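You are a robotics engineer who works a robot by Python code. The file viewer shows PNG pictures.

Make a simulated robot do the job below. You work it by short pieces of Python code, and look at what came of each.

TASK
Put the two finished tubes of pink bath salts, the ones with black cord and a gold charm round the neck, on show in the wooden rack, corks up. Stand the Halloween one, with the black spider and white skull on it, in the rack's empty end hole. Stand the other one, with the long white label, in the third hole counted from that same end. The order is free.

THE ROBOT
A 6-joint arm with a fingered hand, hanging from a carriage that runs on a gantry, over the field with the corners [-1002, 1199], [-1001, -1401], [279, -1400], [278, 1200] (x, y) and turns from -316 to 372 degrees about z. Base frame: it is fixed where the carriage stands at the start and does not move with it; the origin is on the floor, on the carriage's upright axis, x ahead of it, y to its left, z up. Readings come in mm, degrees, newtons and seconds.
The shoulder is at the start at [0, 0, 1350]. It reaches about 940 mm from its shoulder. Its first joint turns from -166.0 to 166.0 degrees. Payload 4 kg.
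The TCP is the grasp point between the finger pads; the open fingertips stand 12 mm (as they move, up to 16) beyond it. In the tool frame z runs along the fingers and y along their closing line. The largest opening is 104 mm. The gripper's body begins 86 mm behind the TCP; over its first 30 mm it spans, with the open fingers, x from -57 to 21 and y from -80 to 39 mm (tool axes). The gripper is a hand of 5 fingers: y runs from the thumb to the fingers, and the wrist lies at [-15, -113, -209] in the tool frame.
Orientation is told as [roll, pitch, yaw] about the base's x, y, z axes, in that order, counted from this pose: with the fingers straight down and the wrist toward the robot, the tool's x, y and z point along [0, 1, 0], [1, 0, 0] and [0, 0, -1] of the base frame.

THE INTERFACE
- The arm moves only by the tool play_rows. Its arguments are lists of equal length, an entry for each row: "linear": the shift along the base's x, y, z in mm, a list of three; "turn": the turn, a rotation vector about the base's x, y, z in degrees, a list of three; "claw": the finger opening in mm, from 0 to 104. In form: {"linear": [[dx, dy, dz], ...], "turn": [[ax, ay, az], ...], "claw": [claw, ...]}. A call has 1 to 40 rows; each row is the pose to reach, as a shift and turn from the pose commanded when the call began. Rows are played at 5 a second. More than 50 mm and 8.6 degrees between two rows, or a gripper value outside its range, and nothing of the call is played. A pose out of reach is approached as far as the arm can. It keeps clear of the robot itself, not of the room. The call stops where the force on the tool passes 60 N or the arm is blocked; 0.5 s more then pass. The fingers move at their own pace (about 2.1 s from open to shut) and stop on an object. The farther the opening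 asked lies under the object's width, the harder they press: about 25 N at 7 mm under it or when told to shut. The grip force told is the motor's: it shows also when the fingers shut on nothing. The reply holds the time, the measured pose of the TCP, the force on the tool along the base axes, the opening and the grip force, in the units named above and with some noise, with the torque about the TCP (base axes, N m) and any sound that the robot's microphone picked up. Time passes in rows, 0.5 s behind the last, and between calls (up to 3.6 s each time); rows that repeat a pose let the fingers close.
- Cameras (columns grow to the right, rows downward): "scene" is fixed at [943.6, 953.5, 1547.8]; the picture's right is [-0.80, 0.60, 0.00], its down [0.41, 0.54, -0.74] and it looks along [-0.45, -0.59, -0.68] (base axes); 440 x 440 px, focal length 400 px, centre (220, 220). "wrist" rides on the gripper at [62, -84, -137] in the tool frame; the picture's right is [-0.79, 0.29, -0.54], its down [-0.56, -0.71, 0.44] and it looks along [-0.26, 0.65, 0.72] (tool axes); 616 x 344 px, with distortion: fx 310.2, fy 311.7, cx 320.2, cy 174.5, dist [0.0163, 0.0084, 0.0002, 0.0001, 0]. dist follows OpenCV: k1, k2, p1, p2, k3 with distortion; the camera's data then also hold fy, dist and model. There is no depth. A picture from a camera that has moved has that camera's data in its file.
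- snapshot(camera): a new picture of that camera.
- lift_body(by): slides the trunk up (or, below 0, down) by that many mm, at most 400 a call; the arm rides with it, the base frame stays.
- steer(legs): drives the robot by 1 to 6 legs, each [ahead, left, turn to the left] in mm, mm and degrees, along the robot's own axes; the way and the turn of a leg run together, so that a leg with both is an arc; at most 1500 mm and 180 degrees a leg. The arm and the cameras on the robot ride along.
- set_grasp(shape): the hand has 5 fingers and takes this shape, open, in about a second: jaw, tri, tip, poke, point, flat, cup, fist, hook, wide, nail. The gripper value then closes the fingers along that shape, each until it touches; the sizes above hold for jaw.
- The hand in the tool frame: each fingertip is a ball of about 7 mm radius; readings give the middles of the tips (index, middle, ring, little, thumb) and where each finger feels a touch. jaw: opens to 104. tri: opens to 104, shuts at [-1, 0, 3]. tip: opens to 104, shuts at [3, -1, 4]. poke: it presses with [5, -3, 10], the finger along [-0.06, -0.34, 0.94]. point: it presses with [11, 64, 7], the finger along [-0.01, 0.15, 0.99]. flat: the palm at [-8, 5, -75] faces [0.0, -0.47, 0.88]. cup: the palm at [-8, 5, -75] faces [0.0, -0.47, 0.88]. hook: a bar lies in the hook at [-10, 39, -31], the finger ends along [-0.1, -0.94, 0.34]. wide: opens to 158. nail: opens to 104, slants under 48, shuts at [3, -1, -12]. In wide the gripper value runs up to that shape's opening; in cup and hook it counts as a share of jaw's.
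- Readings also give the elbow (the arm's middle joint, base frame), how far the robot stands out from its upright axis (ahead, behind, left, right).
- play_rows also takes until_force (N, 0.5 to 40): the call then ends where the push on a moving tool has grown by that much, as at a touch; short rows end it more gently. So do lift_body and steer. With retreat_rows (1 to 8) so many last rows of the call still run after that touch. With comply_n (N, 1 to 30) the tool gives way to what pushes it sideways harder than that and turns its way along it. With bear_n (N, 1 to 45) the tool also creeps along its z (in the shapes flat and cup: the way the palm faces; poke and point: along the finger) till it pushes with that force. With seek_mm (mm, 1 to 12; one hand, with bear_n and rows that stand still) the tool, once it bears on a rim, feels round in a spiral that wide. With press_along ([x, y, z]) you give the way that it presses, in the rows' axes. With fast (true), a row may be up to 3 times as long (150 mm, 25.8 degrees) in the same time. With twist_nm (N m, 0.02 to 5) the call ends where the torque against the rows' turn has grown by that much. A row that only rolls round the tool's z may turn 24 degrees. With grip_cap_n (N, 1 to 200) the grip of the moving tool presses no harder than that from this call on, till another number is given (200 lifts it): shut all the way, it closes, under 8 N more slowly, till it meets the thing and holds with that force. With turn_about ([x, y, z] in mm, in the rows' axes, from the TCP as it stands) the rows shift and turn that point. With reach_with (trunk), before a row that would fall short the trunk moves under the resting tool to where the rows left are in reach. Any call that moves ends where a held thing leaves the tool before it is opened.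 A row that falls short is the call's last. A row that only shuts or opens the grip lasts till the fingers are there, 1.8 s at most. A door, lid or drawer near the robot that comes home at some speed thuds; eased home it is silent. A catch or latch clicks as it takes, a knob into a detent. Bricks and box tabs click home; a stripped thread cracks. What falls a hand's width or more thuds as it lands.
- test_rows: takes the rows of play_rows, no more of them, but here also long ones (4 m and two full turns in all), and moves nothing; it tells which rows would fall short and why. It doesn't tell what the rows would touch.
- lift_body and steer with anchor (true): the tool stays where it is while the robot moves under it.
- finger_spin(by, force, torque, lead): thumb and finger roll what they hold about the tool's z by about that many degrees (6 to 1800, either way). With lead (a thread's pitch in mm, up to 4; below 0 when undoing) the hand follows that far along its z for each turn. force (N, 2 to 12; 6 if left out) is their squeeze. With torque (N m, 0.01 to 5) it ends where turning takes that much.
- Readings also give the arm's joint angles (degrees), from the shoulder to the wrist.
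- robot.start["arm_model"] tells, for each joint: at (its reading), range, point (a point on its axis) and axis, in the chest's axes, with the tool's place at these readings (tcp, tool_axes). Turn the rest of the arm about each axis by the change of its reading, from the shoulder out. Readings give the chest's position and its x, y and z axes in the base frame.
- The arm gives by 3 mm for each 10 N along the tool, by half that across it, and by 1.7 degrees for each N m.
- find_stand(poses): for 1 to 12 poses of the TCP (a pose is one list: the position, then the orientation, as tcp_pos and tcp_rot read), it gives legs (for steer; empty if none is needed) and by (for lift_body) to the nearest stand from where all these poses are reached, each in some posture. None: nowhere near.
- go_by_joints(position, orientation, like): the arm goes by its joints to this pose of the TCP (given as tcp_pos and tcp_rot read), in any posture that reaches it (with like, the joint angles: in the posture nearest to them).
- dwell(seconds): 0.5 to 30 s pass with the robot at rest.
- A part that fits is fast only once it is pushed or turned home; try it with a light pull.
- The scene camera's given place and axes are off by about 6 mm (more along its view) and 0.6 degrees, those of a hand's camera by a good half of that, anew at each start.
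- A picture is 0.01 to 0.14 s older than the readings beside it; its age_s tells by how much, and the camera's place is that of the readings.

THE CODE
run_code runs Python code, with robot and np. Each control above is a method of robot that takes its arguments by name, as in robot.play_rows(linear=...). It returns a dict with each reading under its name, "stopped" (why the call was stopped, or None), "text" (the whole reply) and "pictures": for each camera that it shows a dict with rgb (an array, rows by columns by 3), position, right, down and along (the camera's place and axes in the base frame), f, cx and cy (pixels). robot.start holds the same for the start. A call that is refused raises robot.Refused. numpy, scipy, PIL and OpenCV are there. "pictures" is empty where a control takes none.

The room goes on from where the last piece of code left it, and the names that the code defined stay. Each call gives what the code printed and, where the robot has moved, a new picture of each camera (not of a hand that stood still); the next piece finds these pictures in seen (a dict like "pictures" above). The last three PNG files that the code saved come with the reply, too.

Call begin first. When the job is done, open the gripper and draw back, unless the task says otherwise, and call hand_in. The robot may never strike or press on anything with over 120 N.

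Request:
begin()

```text
The code runs in /workdir/runs/start0.
time_s: 0.0
tcp_pos: [431.5, 205.1, 1036.5]
tcp_rot: [0.2, -0.1, 0.2]
contact_force: [0.2, 0.5, -1.3]
torque: [0.0, 0.01, -0.01]
finger_gap: 103.4
finger_force: 0.1
shape: jaw
fingertips: [[10.8, 57.2, 2.3], [-9.9, 58.0, 4.6], [-31.1, 58.8, -0.2], [-54.7, 55.5, -17.9], [-0.1, -59.4, 1.8]]
joint angles: [-23.9, 19.9, 0.0, 126.0, -34.6, -115.2, 51.4]
elbow: [149.5, 68.1, 1005.6]
trunk travel left (down, up): [-380.0, 218.0]
robot x, y, heading: [2.8, -3.3, -0.2]
stands out: [508.0, 94.0, 284.0, 94.0]
chest position: [0.9, -0.1, 1349.3]
chest axes: [[1.0, 0.0, 0.0], [0.0, 1.0, 0.0], [0.0, 0.0, 1.0]]
at 0 s; pictures: scene, wrist
```

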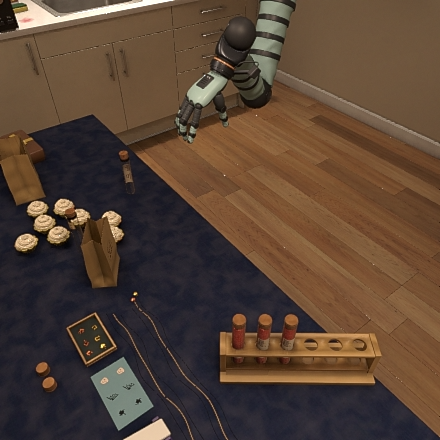

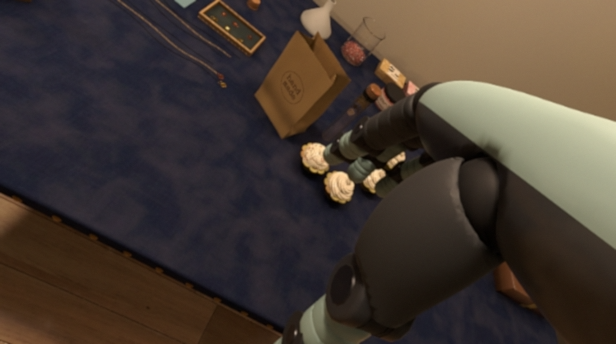

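```python
import numpy as np, cv2
from PIL import Image
s=robot.start
for k,v in s.items():
    if k not in('pictures','text'): print(k,v)
for c,p in s['pictures'].items():
    print(c,{k:v for k,v in p.items() if k!='rgb'})
def save(p,name,sc=2,box=None):
    im=p['rgb'] if isinstance(p,dict) else p
    if box: im=im[box[1]:box[3],box[0]:box[2]]
    im=cv2.resize(im,None,fx=sc,fy=sc,interpolation=cv2.INTER_CUBIC)
    Image.fromarray(im).save(name)
save(s['pictures']['scene'],'a.png',3)
save(s['pictures']['wrist'],'b.png',2)
```

```text
stopped None
time_s 0.0
tcp_pos [431.5, 205.1, 1036.5]
tcp_rot [0.2, -0.1, 0.2]
contact_force [0.2, 0.5, -1.3]
torque [0.0, 0.01, -0.01]
finger_gap 103.4
finger_force 0.1
shape jaw
fingertips [[10.8, 57.2, 2.3], [-9.9, 58.0, 4.6], [-31.1, 58.8, -0.2], [-54.7, 55.5, -17.9], [-0.1, -59.4, 1.8]]
joint angles [-23.9, 19.9, 0.0, 126.0, -34.6, -115.2, 51.4]
elbow [149.5, 68.1, 1005.6]
trunk travel left (down, up) [-380.0, 218.0]
robot x, y, heading [2.8, -3.3, -0.2]
stands out [508.0, 94.0, 284.0, 94.0]
chest position [0.9, -0.1, 1349.3]
chest axes [[1.0, 0.0, 0.0], [0.0, 1.0, 0.0], [0.0, 0.0, 1.0]]
arm_model {'at': [-23.91, 19.86, 0.0, 126.04, -34.61, -115.17, 51.44], 'range': [[-164.0, 164.0], [-66.0, 124.0], [0.0, 0.0], [2.0, 147.0], [-84.0, 84.0], [-115.0, 115.0], [-172.0, 172.0]], 'point': [[0.0, 0.0, 102.8], [0.0, 0.0, 0.0], [35.0, 15.5, -106.0], [149.0, 66.0, -340.8], [303.5, 134.5, -158.2], [318.4, 189.7, -104.9], [360.7, 190.0, -160.7]], 'axis': [[0.0, 0.0, -1.0], [0.4053, -0.9142, 0.0], [0.0, 0.0, 0.0], [0.4053, -0.9142, 0.0], [0.757, 0.3355, -0.5607], [0.6247, -0.6233, 0.4703], [0.6036, 0.0034, -0.7973]], 'slides': [False, False, False, False, False, False, False], 'tcp': [432.4, 205.5, -313.9], 'tool_axes': [[-0.002, 1.0, 0.0027],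 [1.0, 0.002, 0.0022], [0.0022, 0.0027, -1.0]]}
scene {'position': array([ 943.6,  953.5, 1547.8]), 'right': array([-0.7966,  0.6045,  0.    ]), 'down': array([ 0.4083,  0.5381, -0.7374]), 'along': array([-0.4458, -0.5874, -0.6754]), 'f': 399.6, 'cx': 220.0, 'cy': 220.0, 'age_s': 0.122}
wrist {'position': array([ 348.2,  267.8, 1172.8]), 'right': array([ 0.2888, -0.7902,  0.5405]), 'down': array([-0.7032, -0.5582, -0.4404]), 'along': array([ 0.6496, -0.2529, -0.7169]), 'f': 310.2, 'cx': 320.2, 'cy': 174.5, 'fy': 311.7, 'dist': array([0.0163, 0.0084, 0.0002, 0.0001, 0.    ]), 'model': 'radial', 'age_s': 0.119}
at 0 s; pictures: a.png, b.png
```

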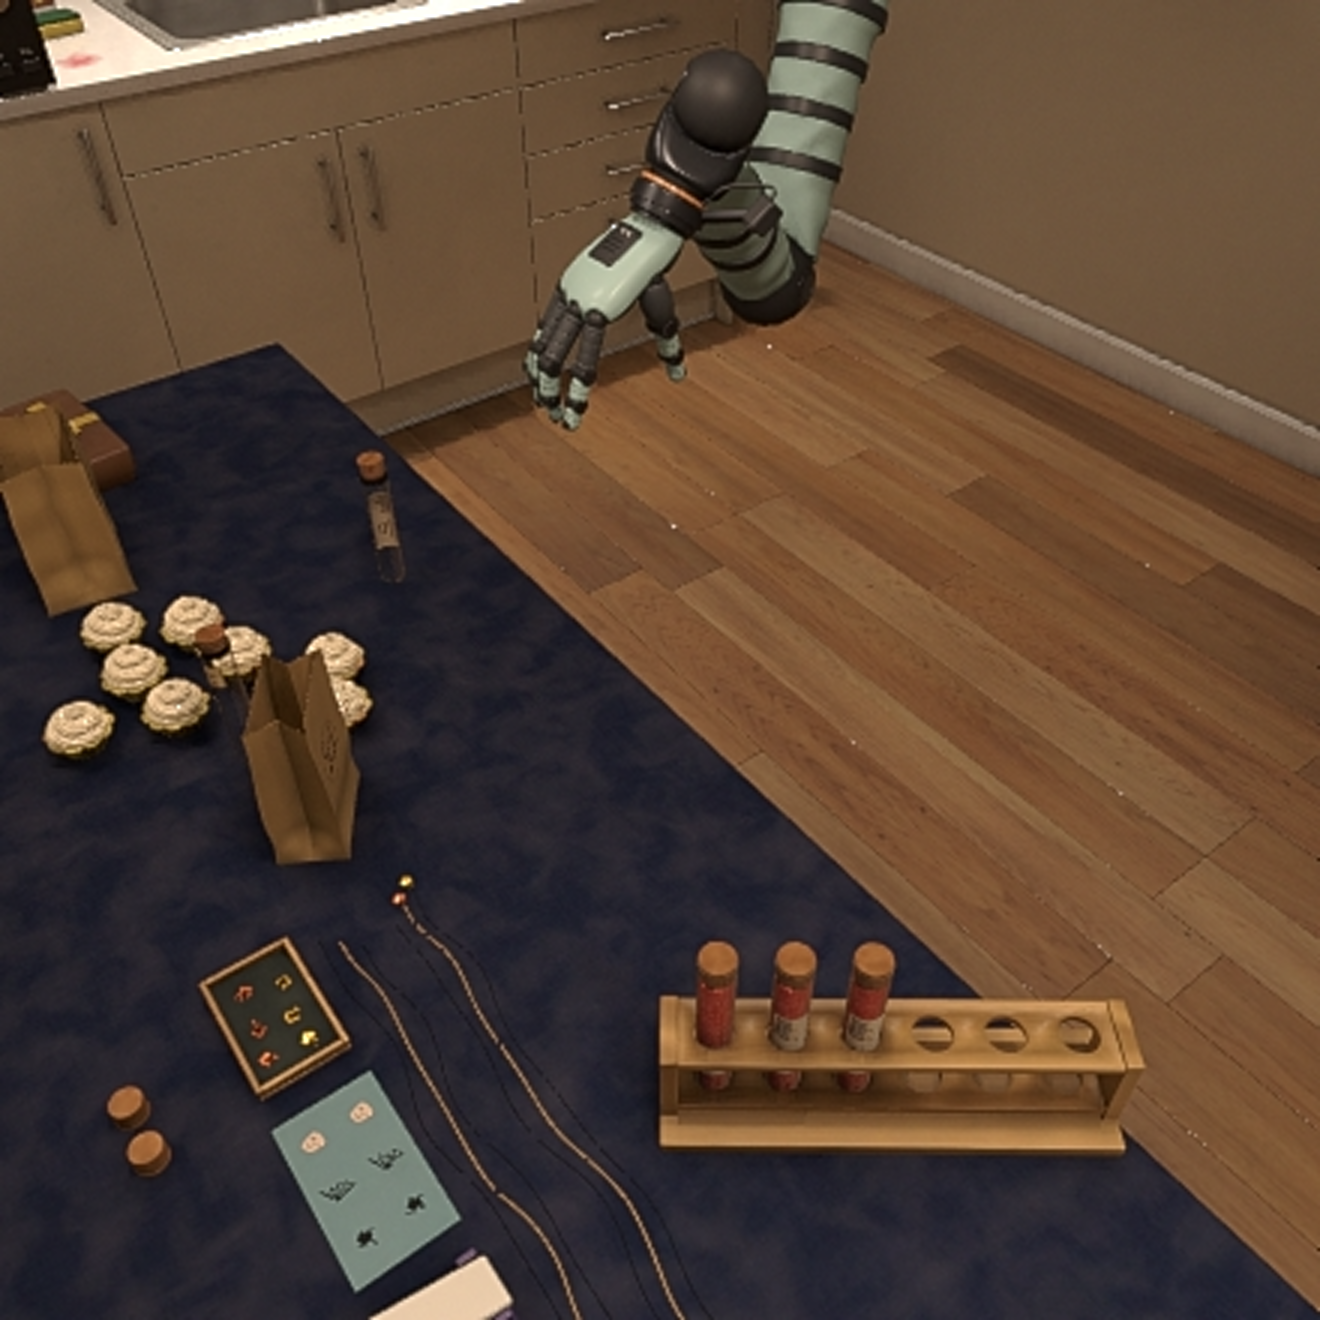

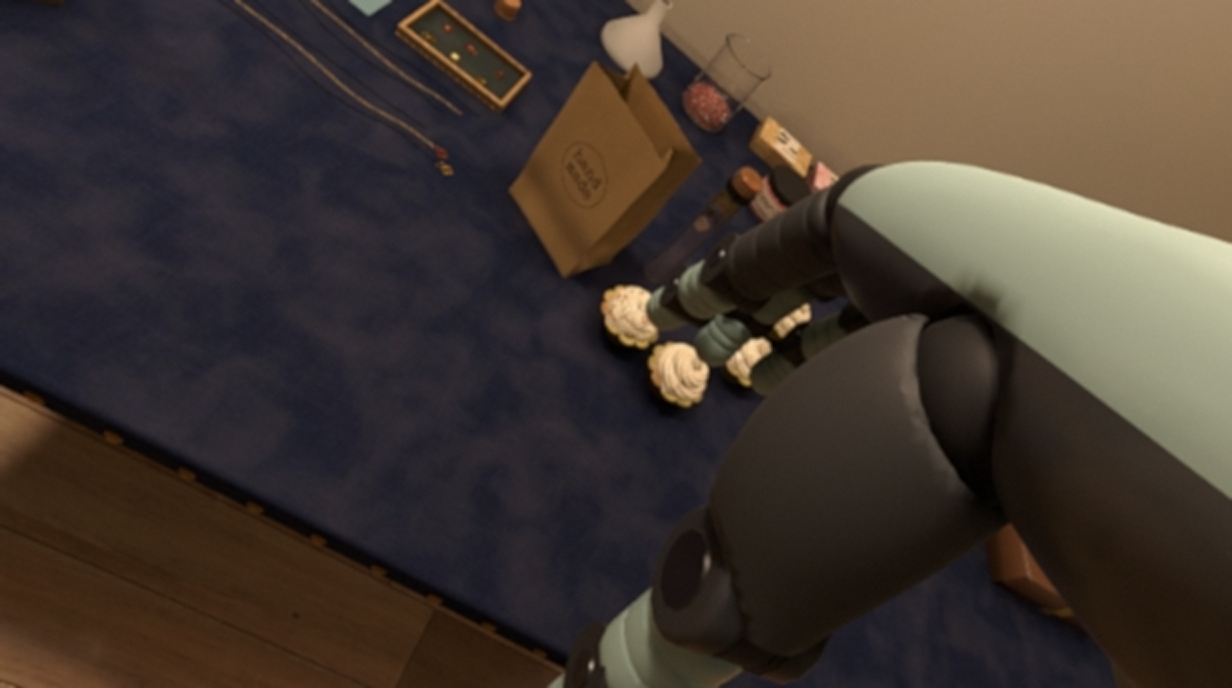

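```python
from scipy.spatial.transform import Rotation as Rot
def ray(p,u,v):
    if 'dist' in p:
        K=np.array([[p['f'],0,p['cx']],[0,p['fy'],p['cy']],[0,0,1]])
        x,y=cv2.undistortPoints(np.array([[[u,v]]],float),K,np.array(p['dist'],float))[0,0]
    else:
        x,y=(u-p['cx'])/p['f'],(v-p['cy'])/p['f']
    d=x*np.array(p['right'])+y*np.array(p['down'])+np.array(p['along'])
    return np.array(p['position'],float),d/np.linalg.norm(d)
def onz(p,u,v,z):
    o,d=ray(p,u,v); return o+d*(z-o[2])/d[2]
def tri(obs):
    A=np.zeros((3,3));b=np.zeros(3);rs=[]
    for p,u,v in obs:
        o,d=ray(p,u,v);M=np.eye(3)-np.outer(d,d);A+=M;b+=M@o;rs.append((o,M))
    X=np.linalg.solve(A,b)
    return X,[round(float(np.linalg.norm(M@(X-o))),1) for o,M in rs]
def proj(p,X):
    d=np.array(X,float)-p['position'];x,y,z=d@p['right'],d@p['down'],d@p['along']
    x/=z;y/=z
    if 'dist' in p:
        k1,k2,p1,p2,k3=p['dist'];r=x*x+y*y;f=1+k1*r+k2*r*r+k3*r**3
        x,y=x*f+2*p1*x*y+p2*(r+2*x*x),y*f+p1*(r+2*y*y)+2*p2*x*y
        return np.array([p['f']*x+p['cx'],p['fy']*y+p['cy']])
    return np.array([p['f']*x+p['cx'],p['f']*y+p['cy']])
np.set_printoptions(precision=1,suppress=True)
S0=s['pictures']['scene'];W0=s['pictures']['wrist']
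print(tri([(S0,405/3,882/3),(W0,446/2,169/2)]))
print(tri([(S0,399/3,899/3),(W0,441/2,153/2)]))
print(tri([(S0,341/3,943/3),(W0,462/2,112/2)]))
print(tri([(S0,210/3,637/3),(W0,746/2,182/2)]))
for n,(u,v) in dict(corner=(278,345),edge=(1319,1310),rackL=(662,1146),rackR=(1124,1150),tube=(392,578),bag=(315,860),mid=(0,1319),m2=(0,420)).items():
    print(n,onz(S0,u/3,v/3,750))
```

```text
(array([752.4, 354.1, 765.2]), [5.1, 5.1])
(array([764.3, 366. , 765.3]), [5.3, 5.3])
(array([820.2, 377.4, 768.3]), [5.8, 5.8])
(array([795.4, 151.2, 911.8]), [5.9, 5.9])
corner [ 447.9 -572.8  750. ]
edge [452.2 980.7 750. ]
rackL [713. 652. 750.]
rackR [464.  844.5 750. ]
tube [566.2 -15.9 750. ]
bag [795.3 282.4 750. ]
mid [1103.9  492.6  750. ]
m2 [ 809.1 -600.4  750. ]
at 0 s; pictures: none, as the robot has not moved
```

```python
R0=np.array([[0,1,0],[1,0,0],[0,0,-1]],float).T
def Rm(rpy): return Rot.from_euler('xyz',rpy,degrees=True).as_matrix()@R0
def rpy(R): return Rot.from_matrix(R@R0.T).as_euler('xyz',degrees=True)
last=s
def st(r,full=False):
    global last
    last=r
    ks=['stopped','tcp_pos','tcp_rot','contact_force','finger_gap','finger_force','joint angles','robot x, y, heading','elbow']
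    print({k:r.get(k) for k in ks})
    if full: print(r['text'])
    return r
pics=[]
def snap(cam='wrist'):
    r=robot.snapshot(camera=cam); p=r['pictures'][cam]; pics.append(p); return p
r=st(robot.lift_body(by=200),True)
p=snap(); save(p,'a.png')
```

```text
{'stopped': None, 'tcp_pos': [431.9, 204.5, 1235.1], 'tcp_rot': [0.1, -0.1, 0.2], 'contact_force': [-0.6, 0.3, -0.7], 'finger_gap': 103.4, 'finger_force': 0.0, 'joint angles': [-24.0, 20.0, 0.0, 126.1, -34.4, -115.5, 51.2], 'robot x, y, heading': [2.8, -3.3, -0.2], 'elbow': [148.1, 68.0, 1208.4]}
time_s: 3.0
tcp_pos: [431.9, 204.5, 1235.1]
tcp_rot: [0.1, -0.1, 0.2]
contact_force: [-0.6, 0.3, -0.7]
torque: [-0.01, 0.01, 0.01]
finger_gap: 103.4
finger_force: 0.0
shape: jaw
fingertips: [[10.8, 57.2, 2.3], [-9.9, 58.0, 4.6], [-31.1, 58.8, -0.2], [-54.7, 55.5, -17.9], [-0.1, -59.4, 1.8]]
joint angles: [-24.0, 20.0, 0.0, 126.1, -34.4, -115.5, 51.2]
elbow: [148.1, 68.0, 1208.4]
trunk travel left (down, up): [-580.0, 18.0]
robot x, y, heading: [2.8, -3.3, -0.2]
stands out: [508.0, 94.0, 284.0, 94.0]
chest position: [-0.5, 0.3, 1547.9]
chest axes: [[1.0, 0.0, 0.0], [0.0, 1.0, 0.0], [0.0, 0.0, 1.0]]
at 3 s; pictures: scene, wrist, a.png
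```

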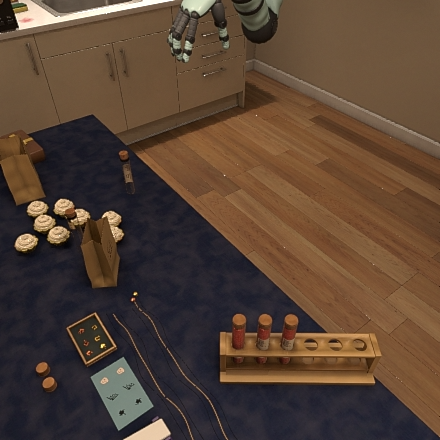

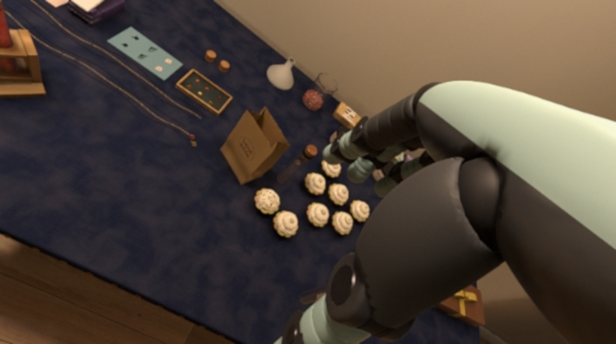

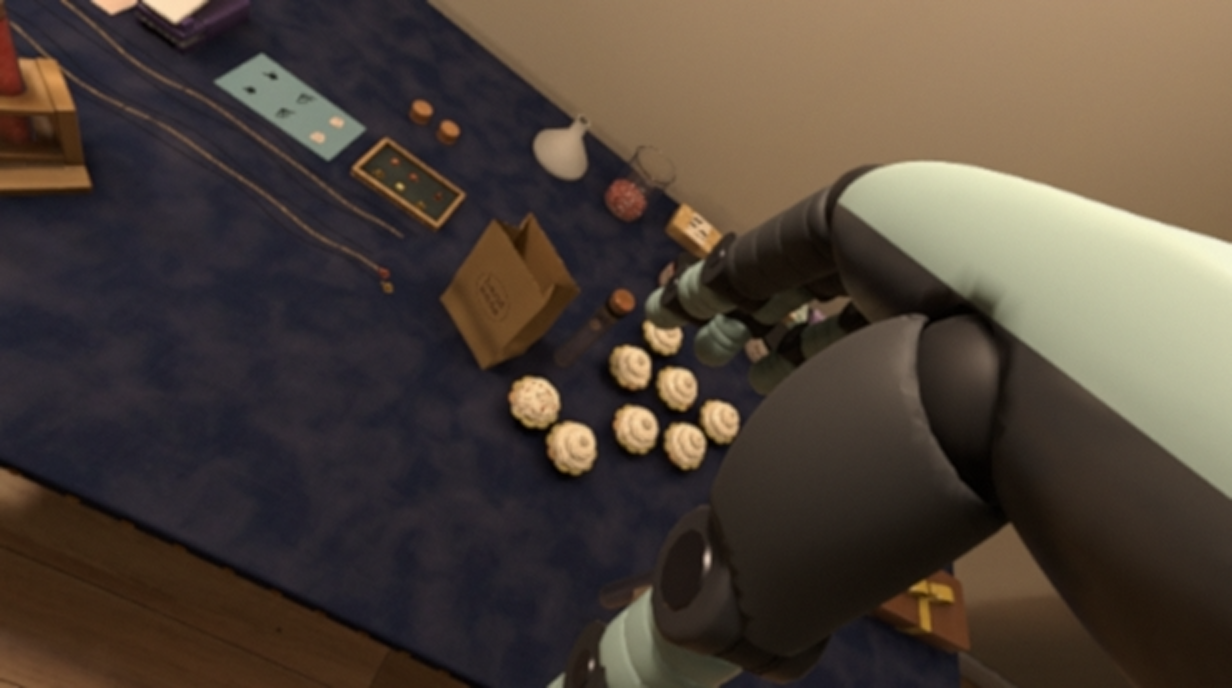

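```python
r=st(robot.steer(legs=[[0,-400,0]]))
p=snap(); save(p,'a.png')
r=st(robot.steer(legs=[[0,-400,0]]))
p=snap(); save(p,'b.png')
save(S0,'c.png',8,(40,140,160,260))
```

```text
{'stopped': None, 'tcp_pos': [432.5, -196.4, 1235.1], 'tcp_rot': [0.3, -0.1, 0.4], 'contact_force': [0.2, 0.3, -0.3], 'finger_gap': 103.4, 'finger_force': 0.0, 'joint angles': [-24.0, 20.0, 0.0, 126.2, -34.2, -115.5, 51.0], 'robot x, y, heading': [2.1, -400.5, 0.3], 'elbow': [148.2, -338.7, 1205.5]}
{'stopped': None, 'tcp_pos': [435.7, -590.2, 1235.7], 'tcp_rot': [0.2, -0.1, 0.9], 'contact_force': [-0.6, 0.1, 0.2], 'finger_gap': 103.4, 'finger_force': 0.0, 'joint angles': [-24.0, 20.0, 0.0, 126.2, -34.2, -115.5, 51.0], 'robot x, y, heading': [1.3, -800.1, 0.6], 'elbow': [152.3, -732.5, 1205.4]}
at 8 s; pictures: scene, wrist, a.png, b.png, c.png
```

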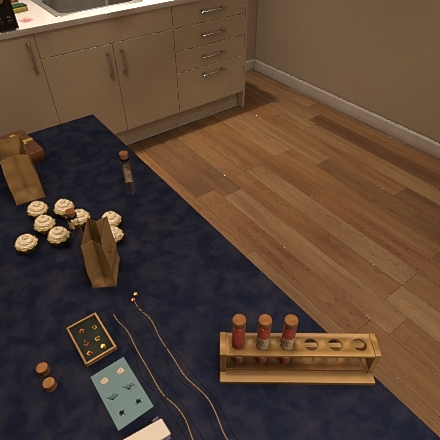

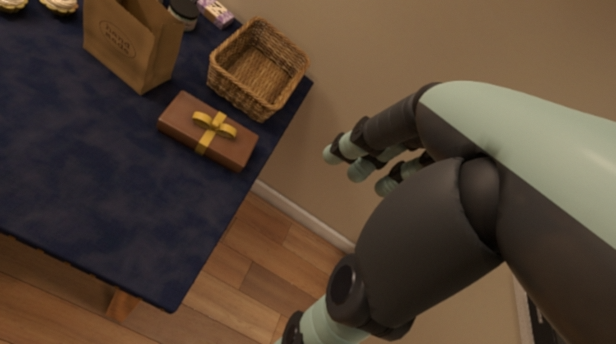

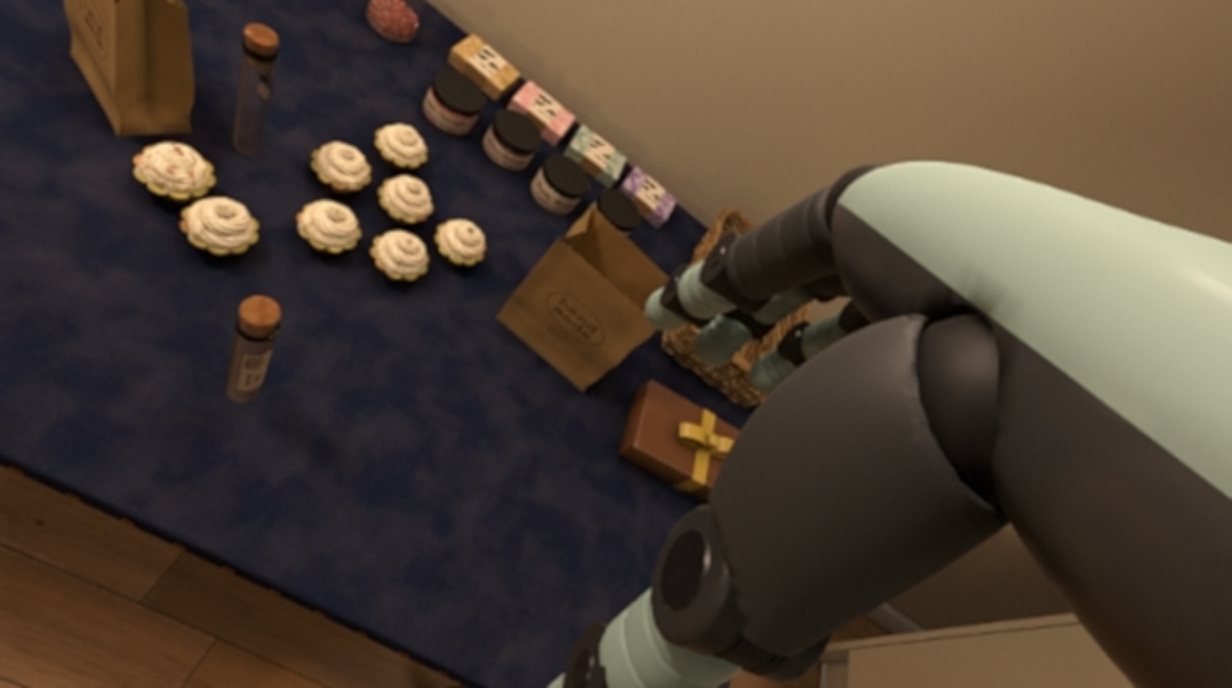

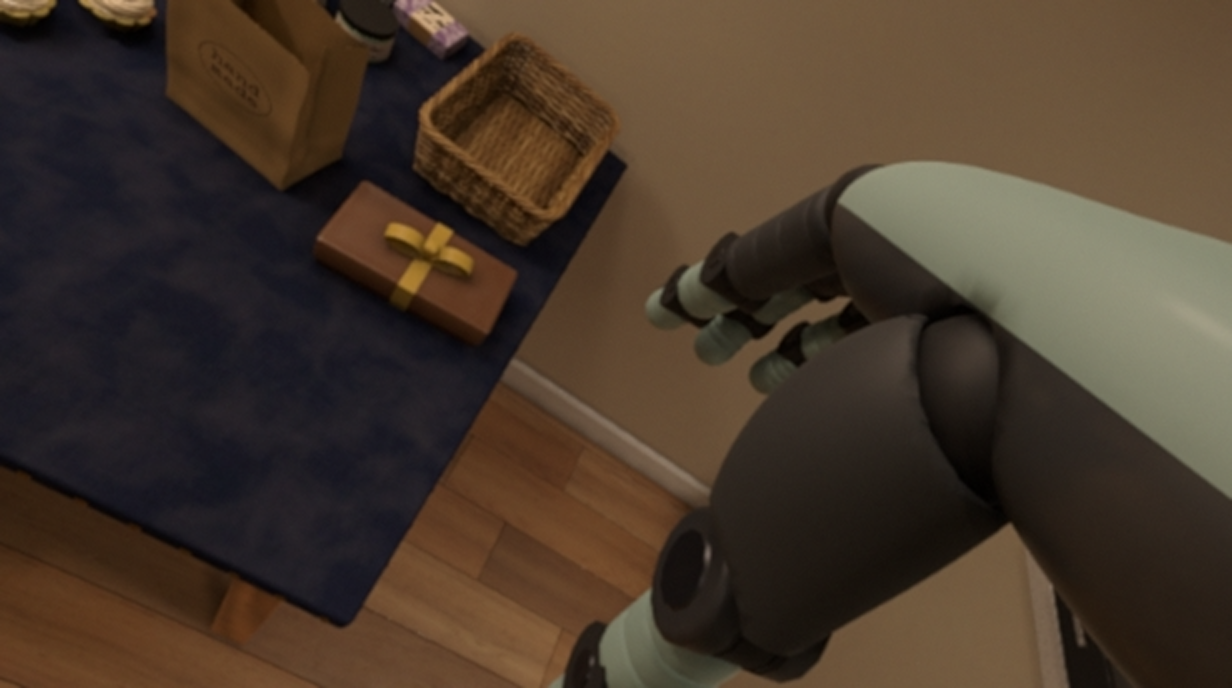

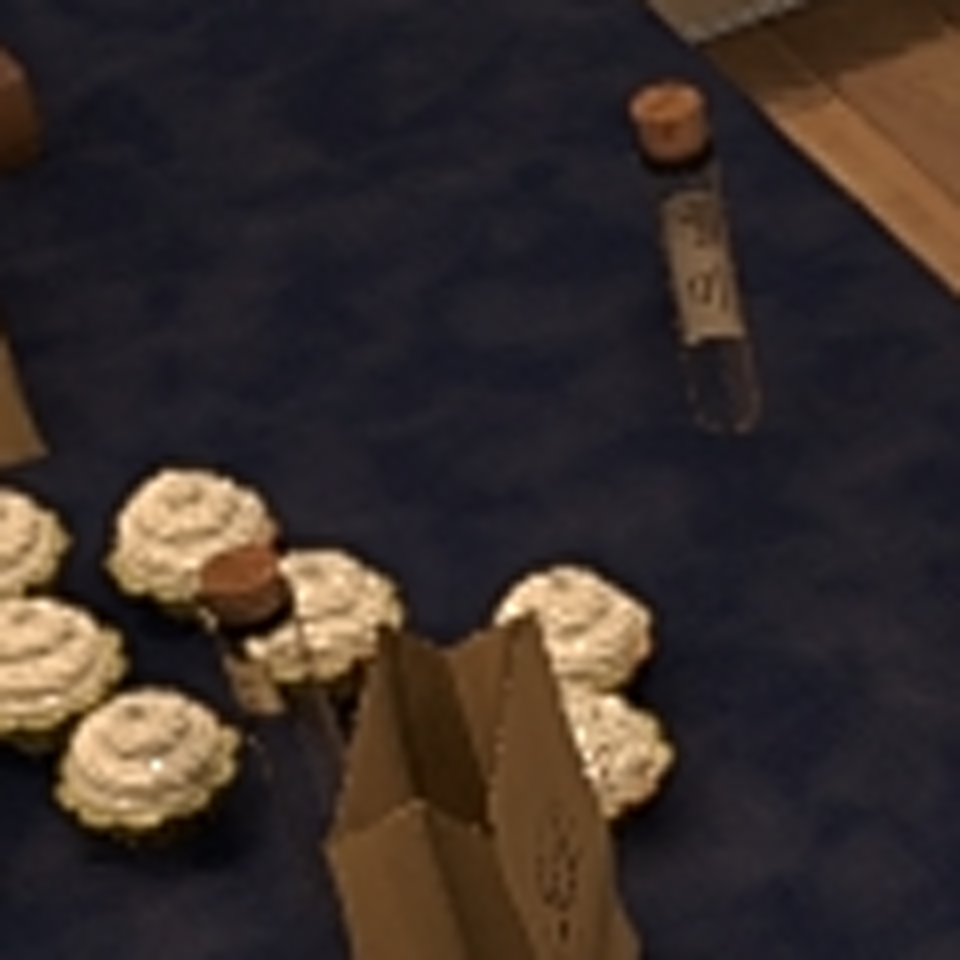

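```python
r=st(robot.steer(legs=[[0,1150,0]]))
p=snap(); save(p,'a.png')
r=st(robot.steer(legs=[[0,350,0]]))
p=snap(); save(p,'b.png')
r=st(robot.steer(legs=[[0,350,0]]))
p=snap(); save(p,'c.png')
```

```text
{'stopped': None, 'tcp_pos': [422.4, 574.4, 1235.6], 'tcp_rot': [0.2, -0.1, 0.6], 'contact_force': [0.3, 0.6, 0.6], 'finger_gap': 103.4, 'finger_force': 0.0, 'joint angles': [-24.0, 20.1, 0.0, 126.2, -34.3, -115.5, 51.1], 'robot x, y, heading': [-6.9, 364.8, 0.5], 'elbow': [142.1, 436.3, 1205.4]}
{'stopped': None, 'tcp_pos': [419.4, 923.1, 1234.7], 'tcp_rot': [0.1, -0.1, 0.7], 'contact_force': [0.3, -0.1, 0.8], 'finger_gap': 103.4, 'finger_force': 0.1, 'joint angles': [-24.0, 20.1, 0.0, 126.2, -34.2, -115.5, 51.1], 'robot x, y, heading': [-13.7, 715.0, 0.4], 'elbow': [137.7, 784.7, 1206.6]}
{'stopped': None, 'tcp_pos': [414.7, 1277.7, 1235.4], 'tcp_rot': [0.1, -0.1, 0.7], 'contact_force': [0.3, -0.2, 0.1], 'finger_gap': 103.4, 'finger_force': 0.1, 'joint angles': [-24.0, 20.1, 0.0, 126.2, -34.3, -115.5, 51.1], 'robot x, y, heading': [-15.9, 1070.7, 0.5], 'elbow': [134.6, 1138.9, 1207.9]}
at 19 s; pictures: scene, wrist, a.png, b.png, c.png
```

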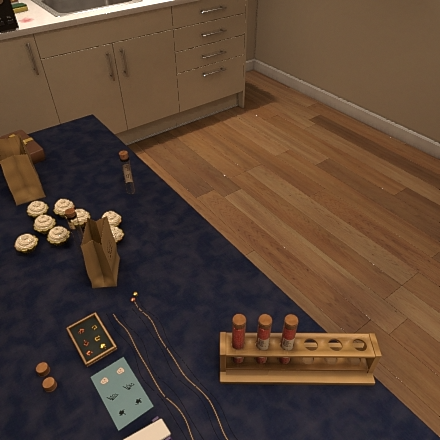

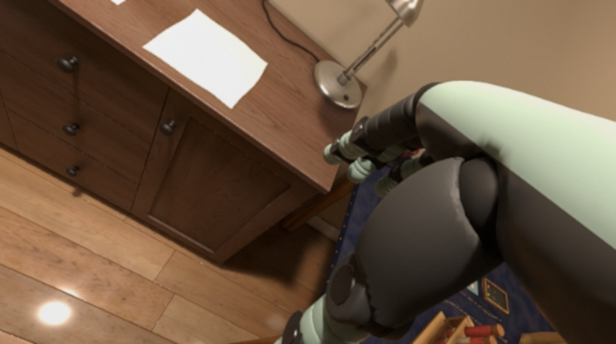

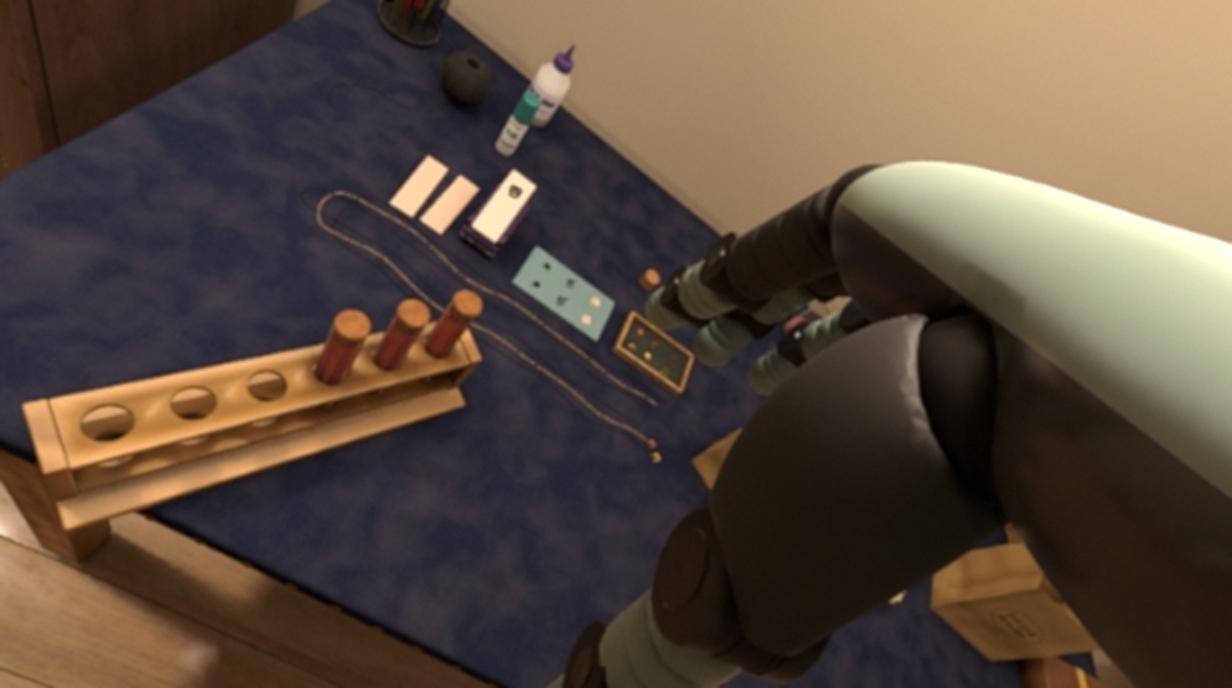

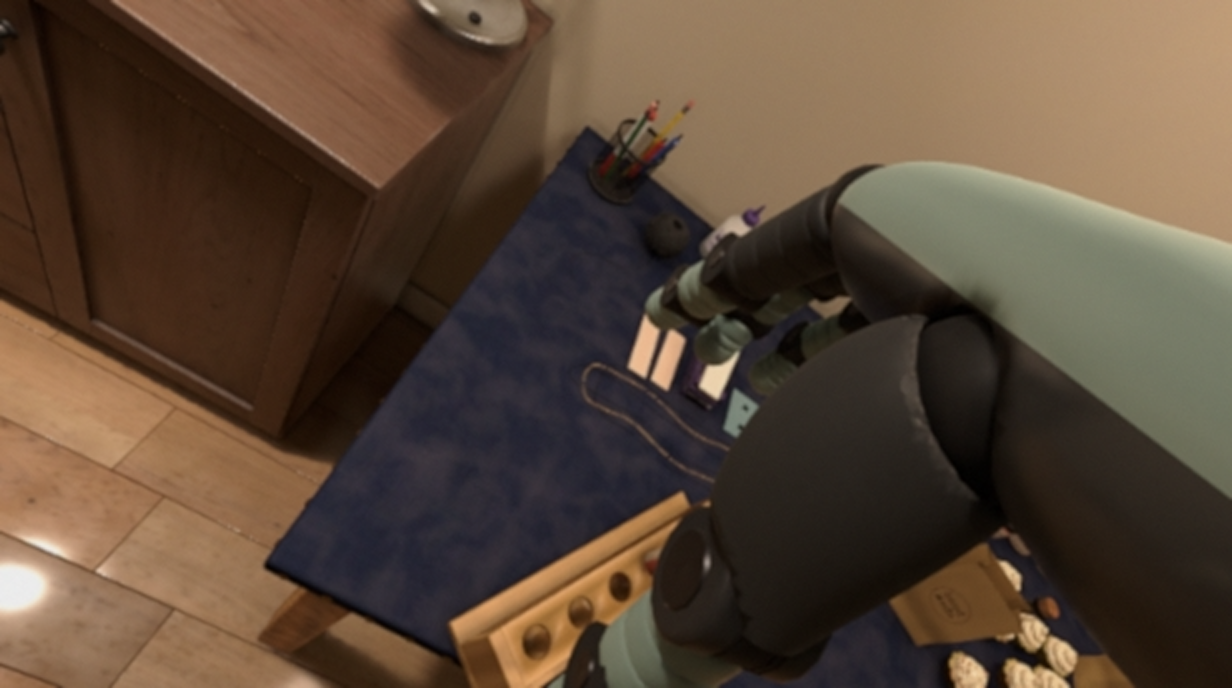

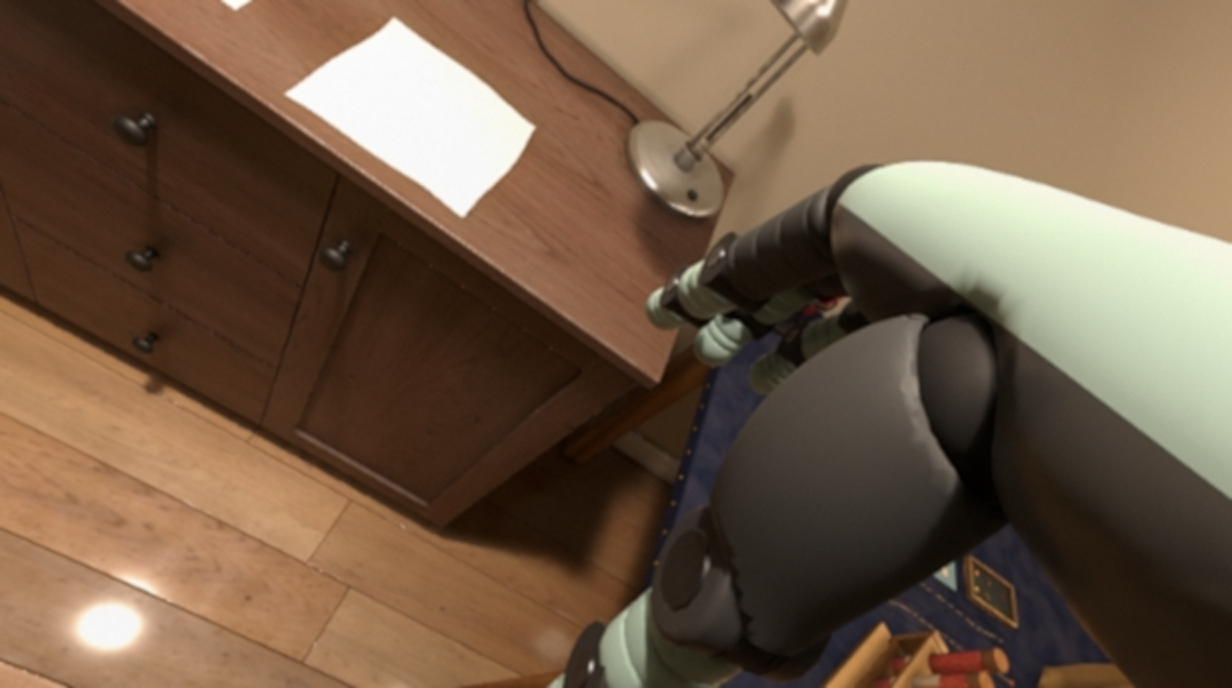

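```python
P=pics
print('tubeA cork',tri([(S0,371/3,460/3),(P[1],260/2,313/2)]))
print('tubeB cork',tri([(S0,209/3,633/3),(P[1],261/2,37/2),(P[0],623/2,300/2),(W0,749/2,180/2)]))
print('tubeA base',tri([(S0,393/3,575/3),(P[1],241/2,392/2)]))
for n,a,b,c in [('h1',(1079,1033),(107,422),(537,640)),('h2',(1006,1033),(193,402),(581,611)),('h3',(933,1032),(267,385),(619,586))]:
    print(n,tri([(S0,a[0]/3,a[1]/3),(P[3],b[0]/2,b[1]/2),(P[4],c[0]/2,c[1]/2)]),tri([(P[3],b[0]/2,b[1]/2),(P[4],c[0]/2,c[1]/2)]))
for n,a,b in [('c4',(874,958),(352,323)),('c5',(795,957),(413,311)),('c6',(717,957),(467,302))]:
    print(n,tri([(S0,a[0]/3,a[1]/3),(P[3],b[0]/2,b[1]/2)]))
print('charm',tri([(P[0],388/2,288/2),(P[3],657/2,458/2),(W0,446/2,169/2)]))
save(S0,'a.png',6,(210,300,400,400))
save(P[1],'b.png',6,(90,0,190,210))
```

```text
tubeA cork (array([574.4, -10.8, 905.3]), [7.8, 7.8])
tubeB cork (array([798.2, 146.9, 915.2]), [9.3, 3.1, 3.9, 2.9])
tubeA base (array([573.5, -10.8, 761.7]), [6.9, 6.9])
h1 (array([478.9, 788. , 845.3]), [3.4, 1.6, 3.6]) (array([477.4, 786.5, 850.3]), [1.5, 1.5])
h2 (array([517. , 759.5, 845.6]), [3.4, 1.3, 3.3]) (array([515.6, 758. , 849.9]), [1.3, 1.3])
h3 (array([554.6, 730.8, 845.6]), [3.0, 1.0, 2.3]) (array([554. , 729.4, 847.8]), [0.6, 0.6])
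c4 (array([593.1, 702.6, 928.2]), [1.6, 1.6])
c5 (array([631.1, 673.9, 929.5]), [1.5, 1.5])
c6 (array([668.5, 644.9, 929.4]), [2.1, 2.1])
charm (array([755. , 349.5, 767.3]), [2.1, 1.7, 0.9])
at 19 s; pictures: a.png, b.png
```

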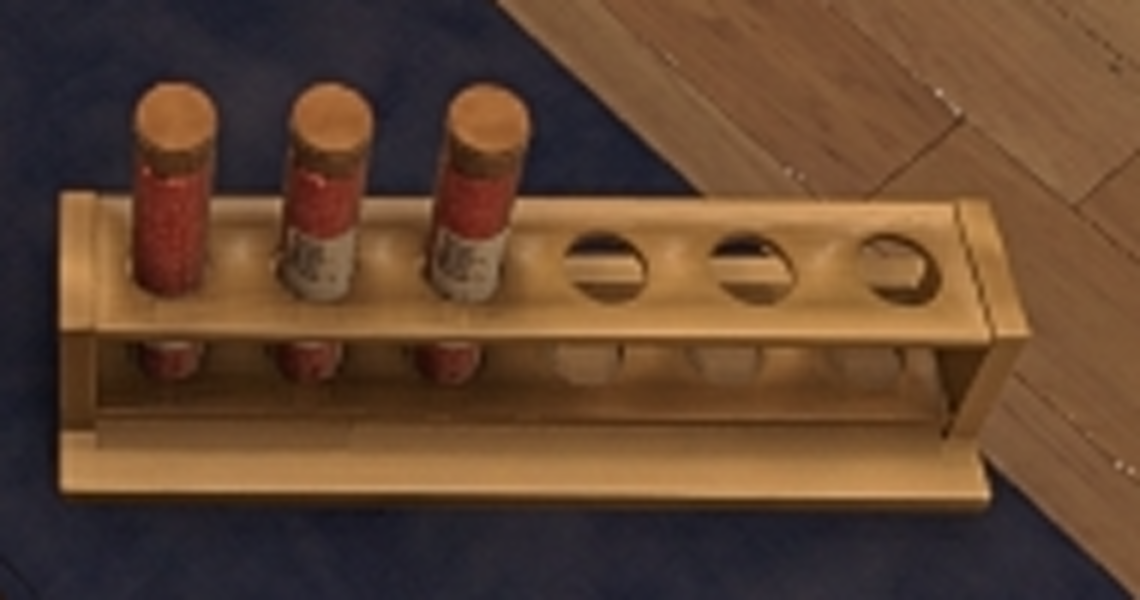

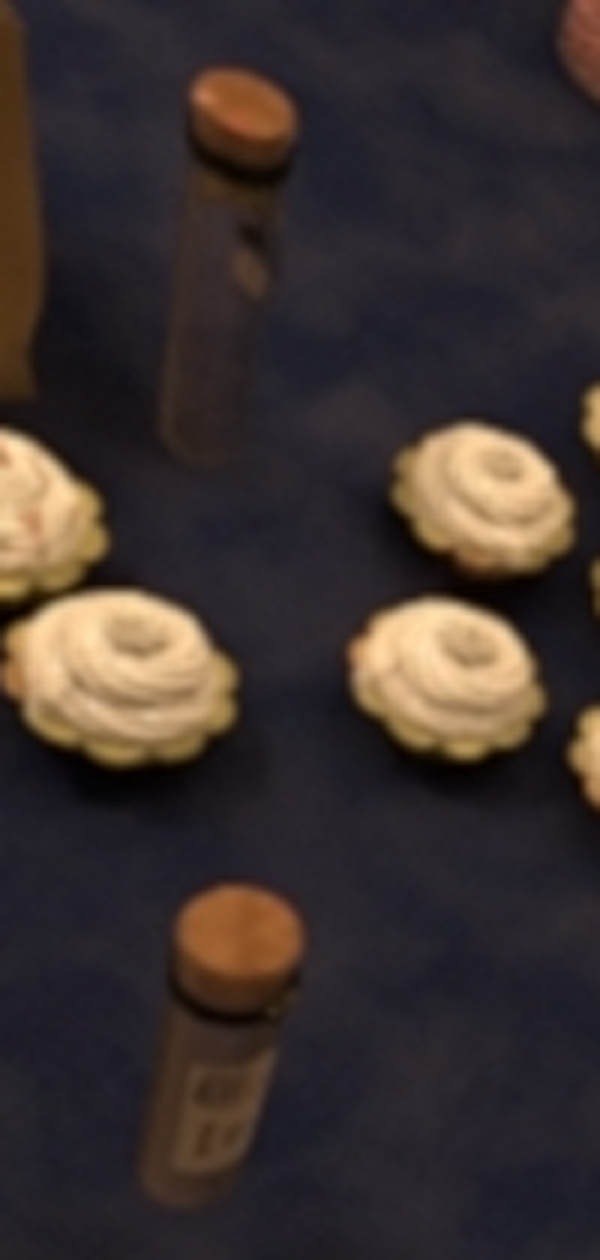

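```python
r=st(robot.steer(legs=[[0,-800,0]]))
r=st(robot.lift_body(by=-180))
def hold(claw,n=3,**k): return robot.play_rows(linear=[[0,0,0]]*n,turn=[[0,0,0]]*n,claw=[claw]*n,**k)
ims=[]
for sh in ['tip','tri']:
    r=robot.set_grasp(shape=sh); print(sh,r['fingertips'],r['finger_gap'])
    for c in [60,45,28]:
        r=hold(c,5); print(c,r['finger_gap'],r['fingertips'])
    ims.append(r['pictures'])
    save(r['pictures']['wrist'],sh+'.png',2)
st(r)
Image.fromarray(np.hstack([cv2.resize(i['scene']['rgb'][0:200,130:300],None,fx=4,fy=4,interpolation=cv2.INTER_CUBIC) for i in ims])).save('c.png')
```

```text
{'stopped': None, 'tcp_pos': [425.1, 481.0, 1235.8], 'tcp_rot': [0.2, -0.1, 0.7], 'contact_force': [0.0, 0.2, 0.1], 'finger_gap': 103.4, 'finger_force': 0.0, 'joint angles': [-23.9, 20.0, 0.0, 126.2, -34.2, -115.5, 51.0], 'robot x, y, heading': [-6.5, 269.9, 0.7], 'elbow': [144.9, 341.9, 1207.5]}
{'stopped': None, 'tcp_pos': [424.5, 480.7, 1056.0], 'tcp_rot': [0.1, -0.1, 0.7], 'contact_force': [-0.1, -0.1, 0.3], 'finger_gap': 103.4, 'finger_force': 0.0, 'joint angles': [-23.9, 20.0, 0.0, 126.2, -34.4, -115.4, 51.2], 'robot x, y, heading': [-6.5, 270.3, 0.7], 'elbow': [139.3, 339.5, 1028.1]}
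tip [[11.2, 57.0, 3.0], [-10.3, -2.2, -41.4], [-26.2, -7.6, -51.6], [-42.2, -10.6, -55.6], [-0.1, -59.4, 1.8]] 98.9
60 60.3 [[8.7, 36.4, 4.0], [-9.7, -3.2, -46.7], [-25.4, -7.8, -55.1], [-42.3, -9.3, -62.0], [0.3, -38.2, 2.9]]
45 45.8 [[8.9, 29.1, 3.8], [-9.7, -3.2, -46.7], [-25.6, -6.2, -55.6], [-42.3, -9.3, -62.0], [-0.8, -30.4, 2.8]]
28 27.1 [[7.2, 20.0, 4.5], [-9.7, -3.2, -46.7], [-25.6, -6.2, -55.6], [-42.3, -9.3, -62.0], [-0.6, -22.3, 3.1]]
Traceback (most recent call last):
  File "code7", line 10, in <module>
    save(r['pictures']['wrist'],sh+'.png',2)
         ~~~~~~~~~~~~~^^^^^^^^^
KeyError: 'wrist'
at 33 s; pictures: scene, wrist
```

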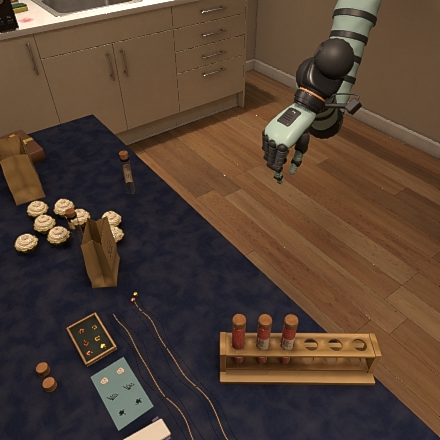

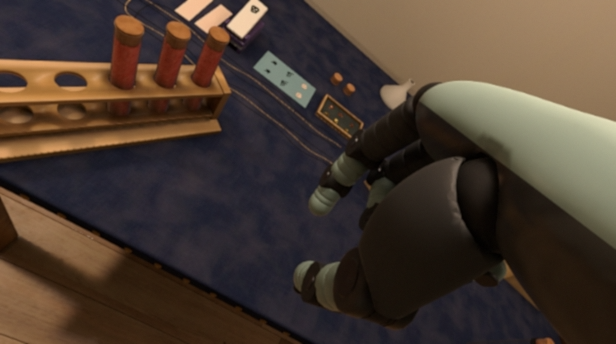

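```python
print(r['pictures'].keys())
r=robot.set_grasp(shape='tri'); print(r['fingertips'],r['finger_gap'])
for c in [60,45,28]:
    r=hold(c,5); print(c,r['finger_gap'],r['fingertips'])
st(r,True)
p=snap(); save(p,'a.png',2)
q=snap('scene'); save(q,'b.png',6,(240,40,400,200))
```

```text
dict_keys([])
[[11.0, 58.2, 3.3], [-10.1, 53.7, 3.6], [-25.6, -6.2, -55.6], [-42.3, -9.3, -62.0], [1.0, -59.0, 2.0]] 95.0
60 60.1 [[9.4, 36.7, 3.8], [-9.7, 37.2, 4.1], [-25.6, -6.2, -55.6], [-42.3, -9.3, -62.0], [-0.3, -38.4, 2.0]]
45 44.5 [[8.3, 30.3, 4.1], [-10.4, 29.4, 3.9], [-25.6, -6.2, -55.6], [-42.3, -10.4, -60.7], [-0.5, -29.8, 3.5]]
28 28.1 [[7.5, 20.6, 4.3], [-10.0, 21.0, 4.1], [-25.6, -6.2, -55.6], [-41.7, -9.7, -61.6], [0.0, -21.7, 2.7]]
{'stopped': None, 'tcp_pos': [424.5, 480.7, 1055.9], 'tcp_rot': [0.2, -0.1, 0.7], 'contact_force': [0.5, 0.1, -0.2], 'finger_gap': 28.1, 'finger_force': 0.0, 'joint angles': [-23.9, 19.9, 0.0, 126.2, -34.4, -115.4, 51.2], 'robot x, y, heading': [-6.5, 270.3, 0.7], 'elbow': [139.3, 339.5, 1028.1]}
time_s: 39.5
tcp_pos: [424.5, 480.7, 1055.9]
tcp_rot: [0.2, -0.1, 0.7]
contact_force: [0.5, 0.1, -0.2]
mean force: [0.04, -0.08, 0.02]
torque: [-0.03, -0.02, 0.02]
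finger_gap: 28.1
finger_force: 0.0
shape: tri
fingertips: [[7.5, 20.6, 4.3], [-10.0, 21.0, 4.1], [-25.6, -6.2, -55.6], [-41.7, -9.7, -61.6], [0.0, -21.7, 2.7]]
joint angles: [-23.9, 19.9, 0.0, 126.2, -34.4, -115.4, 51.2]
elbow: [139.3, 339.5, 1028.1]
joints allow a turn about the tool's z of: [0.0, -10.0]
trunk travel left (down, up): [-398.0, 200.0]
robot x, y, heading: [-6.5, 270.3, 0.7]
stands out: [491.0, 94.0, 283.0, 94.0]
chest position: [-6.1, 272.7, 1368.4]
chest axes: [[1.0, 0.0097, 0.0], [-0.0097, 1.0, 0.0], [0.0, 0.0, 1.0]]
at 40 s; pictures: scene, wrist, a.png, b.png
```

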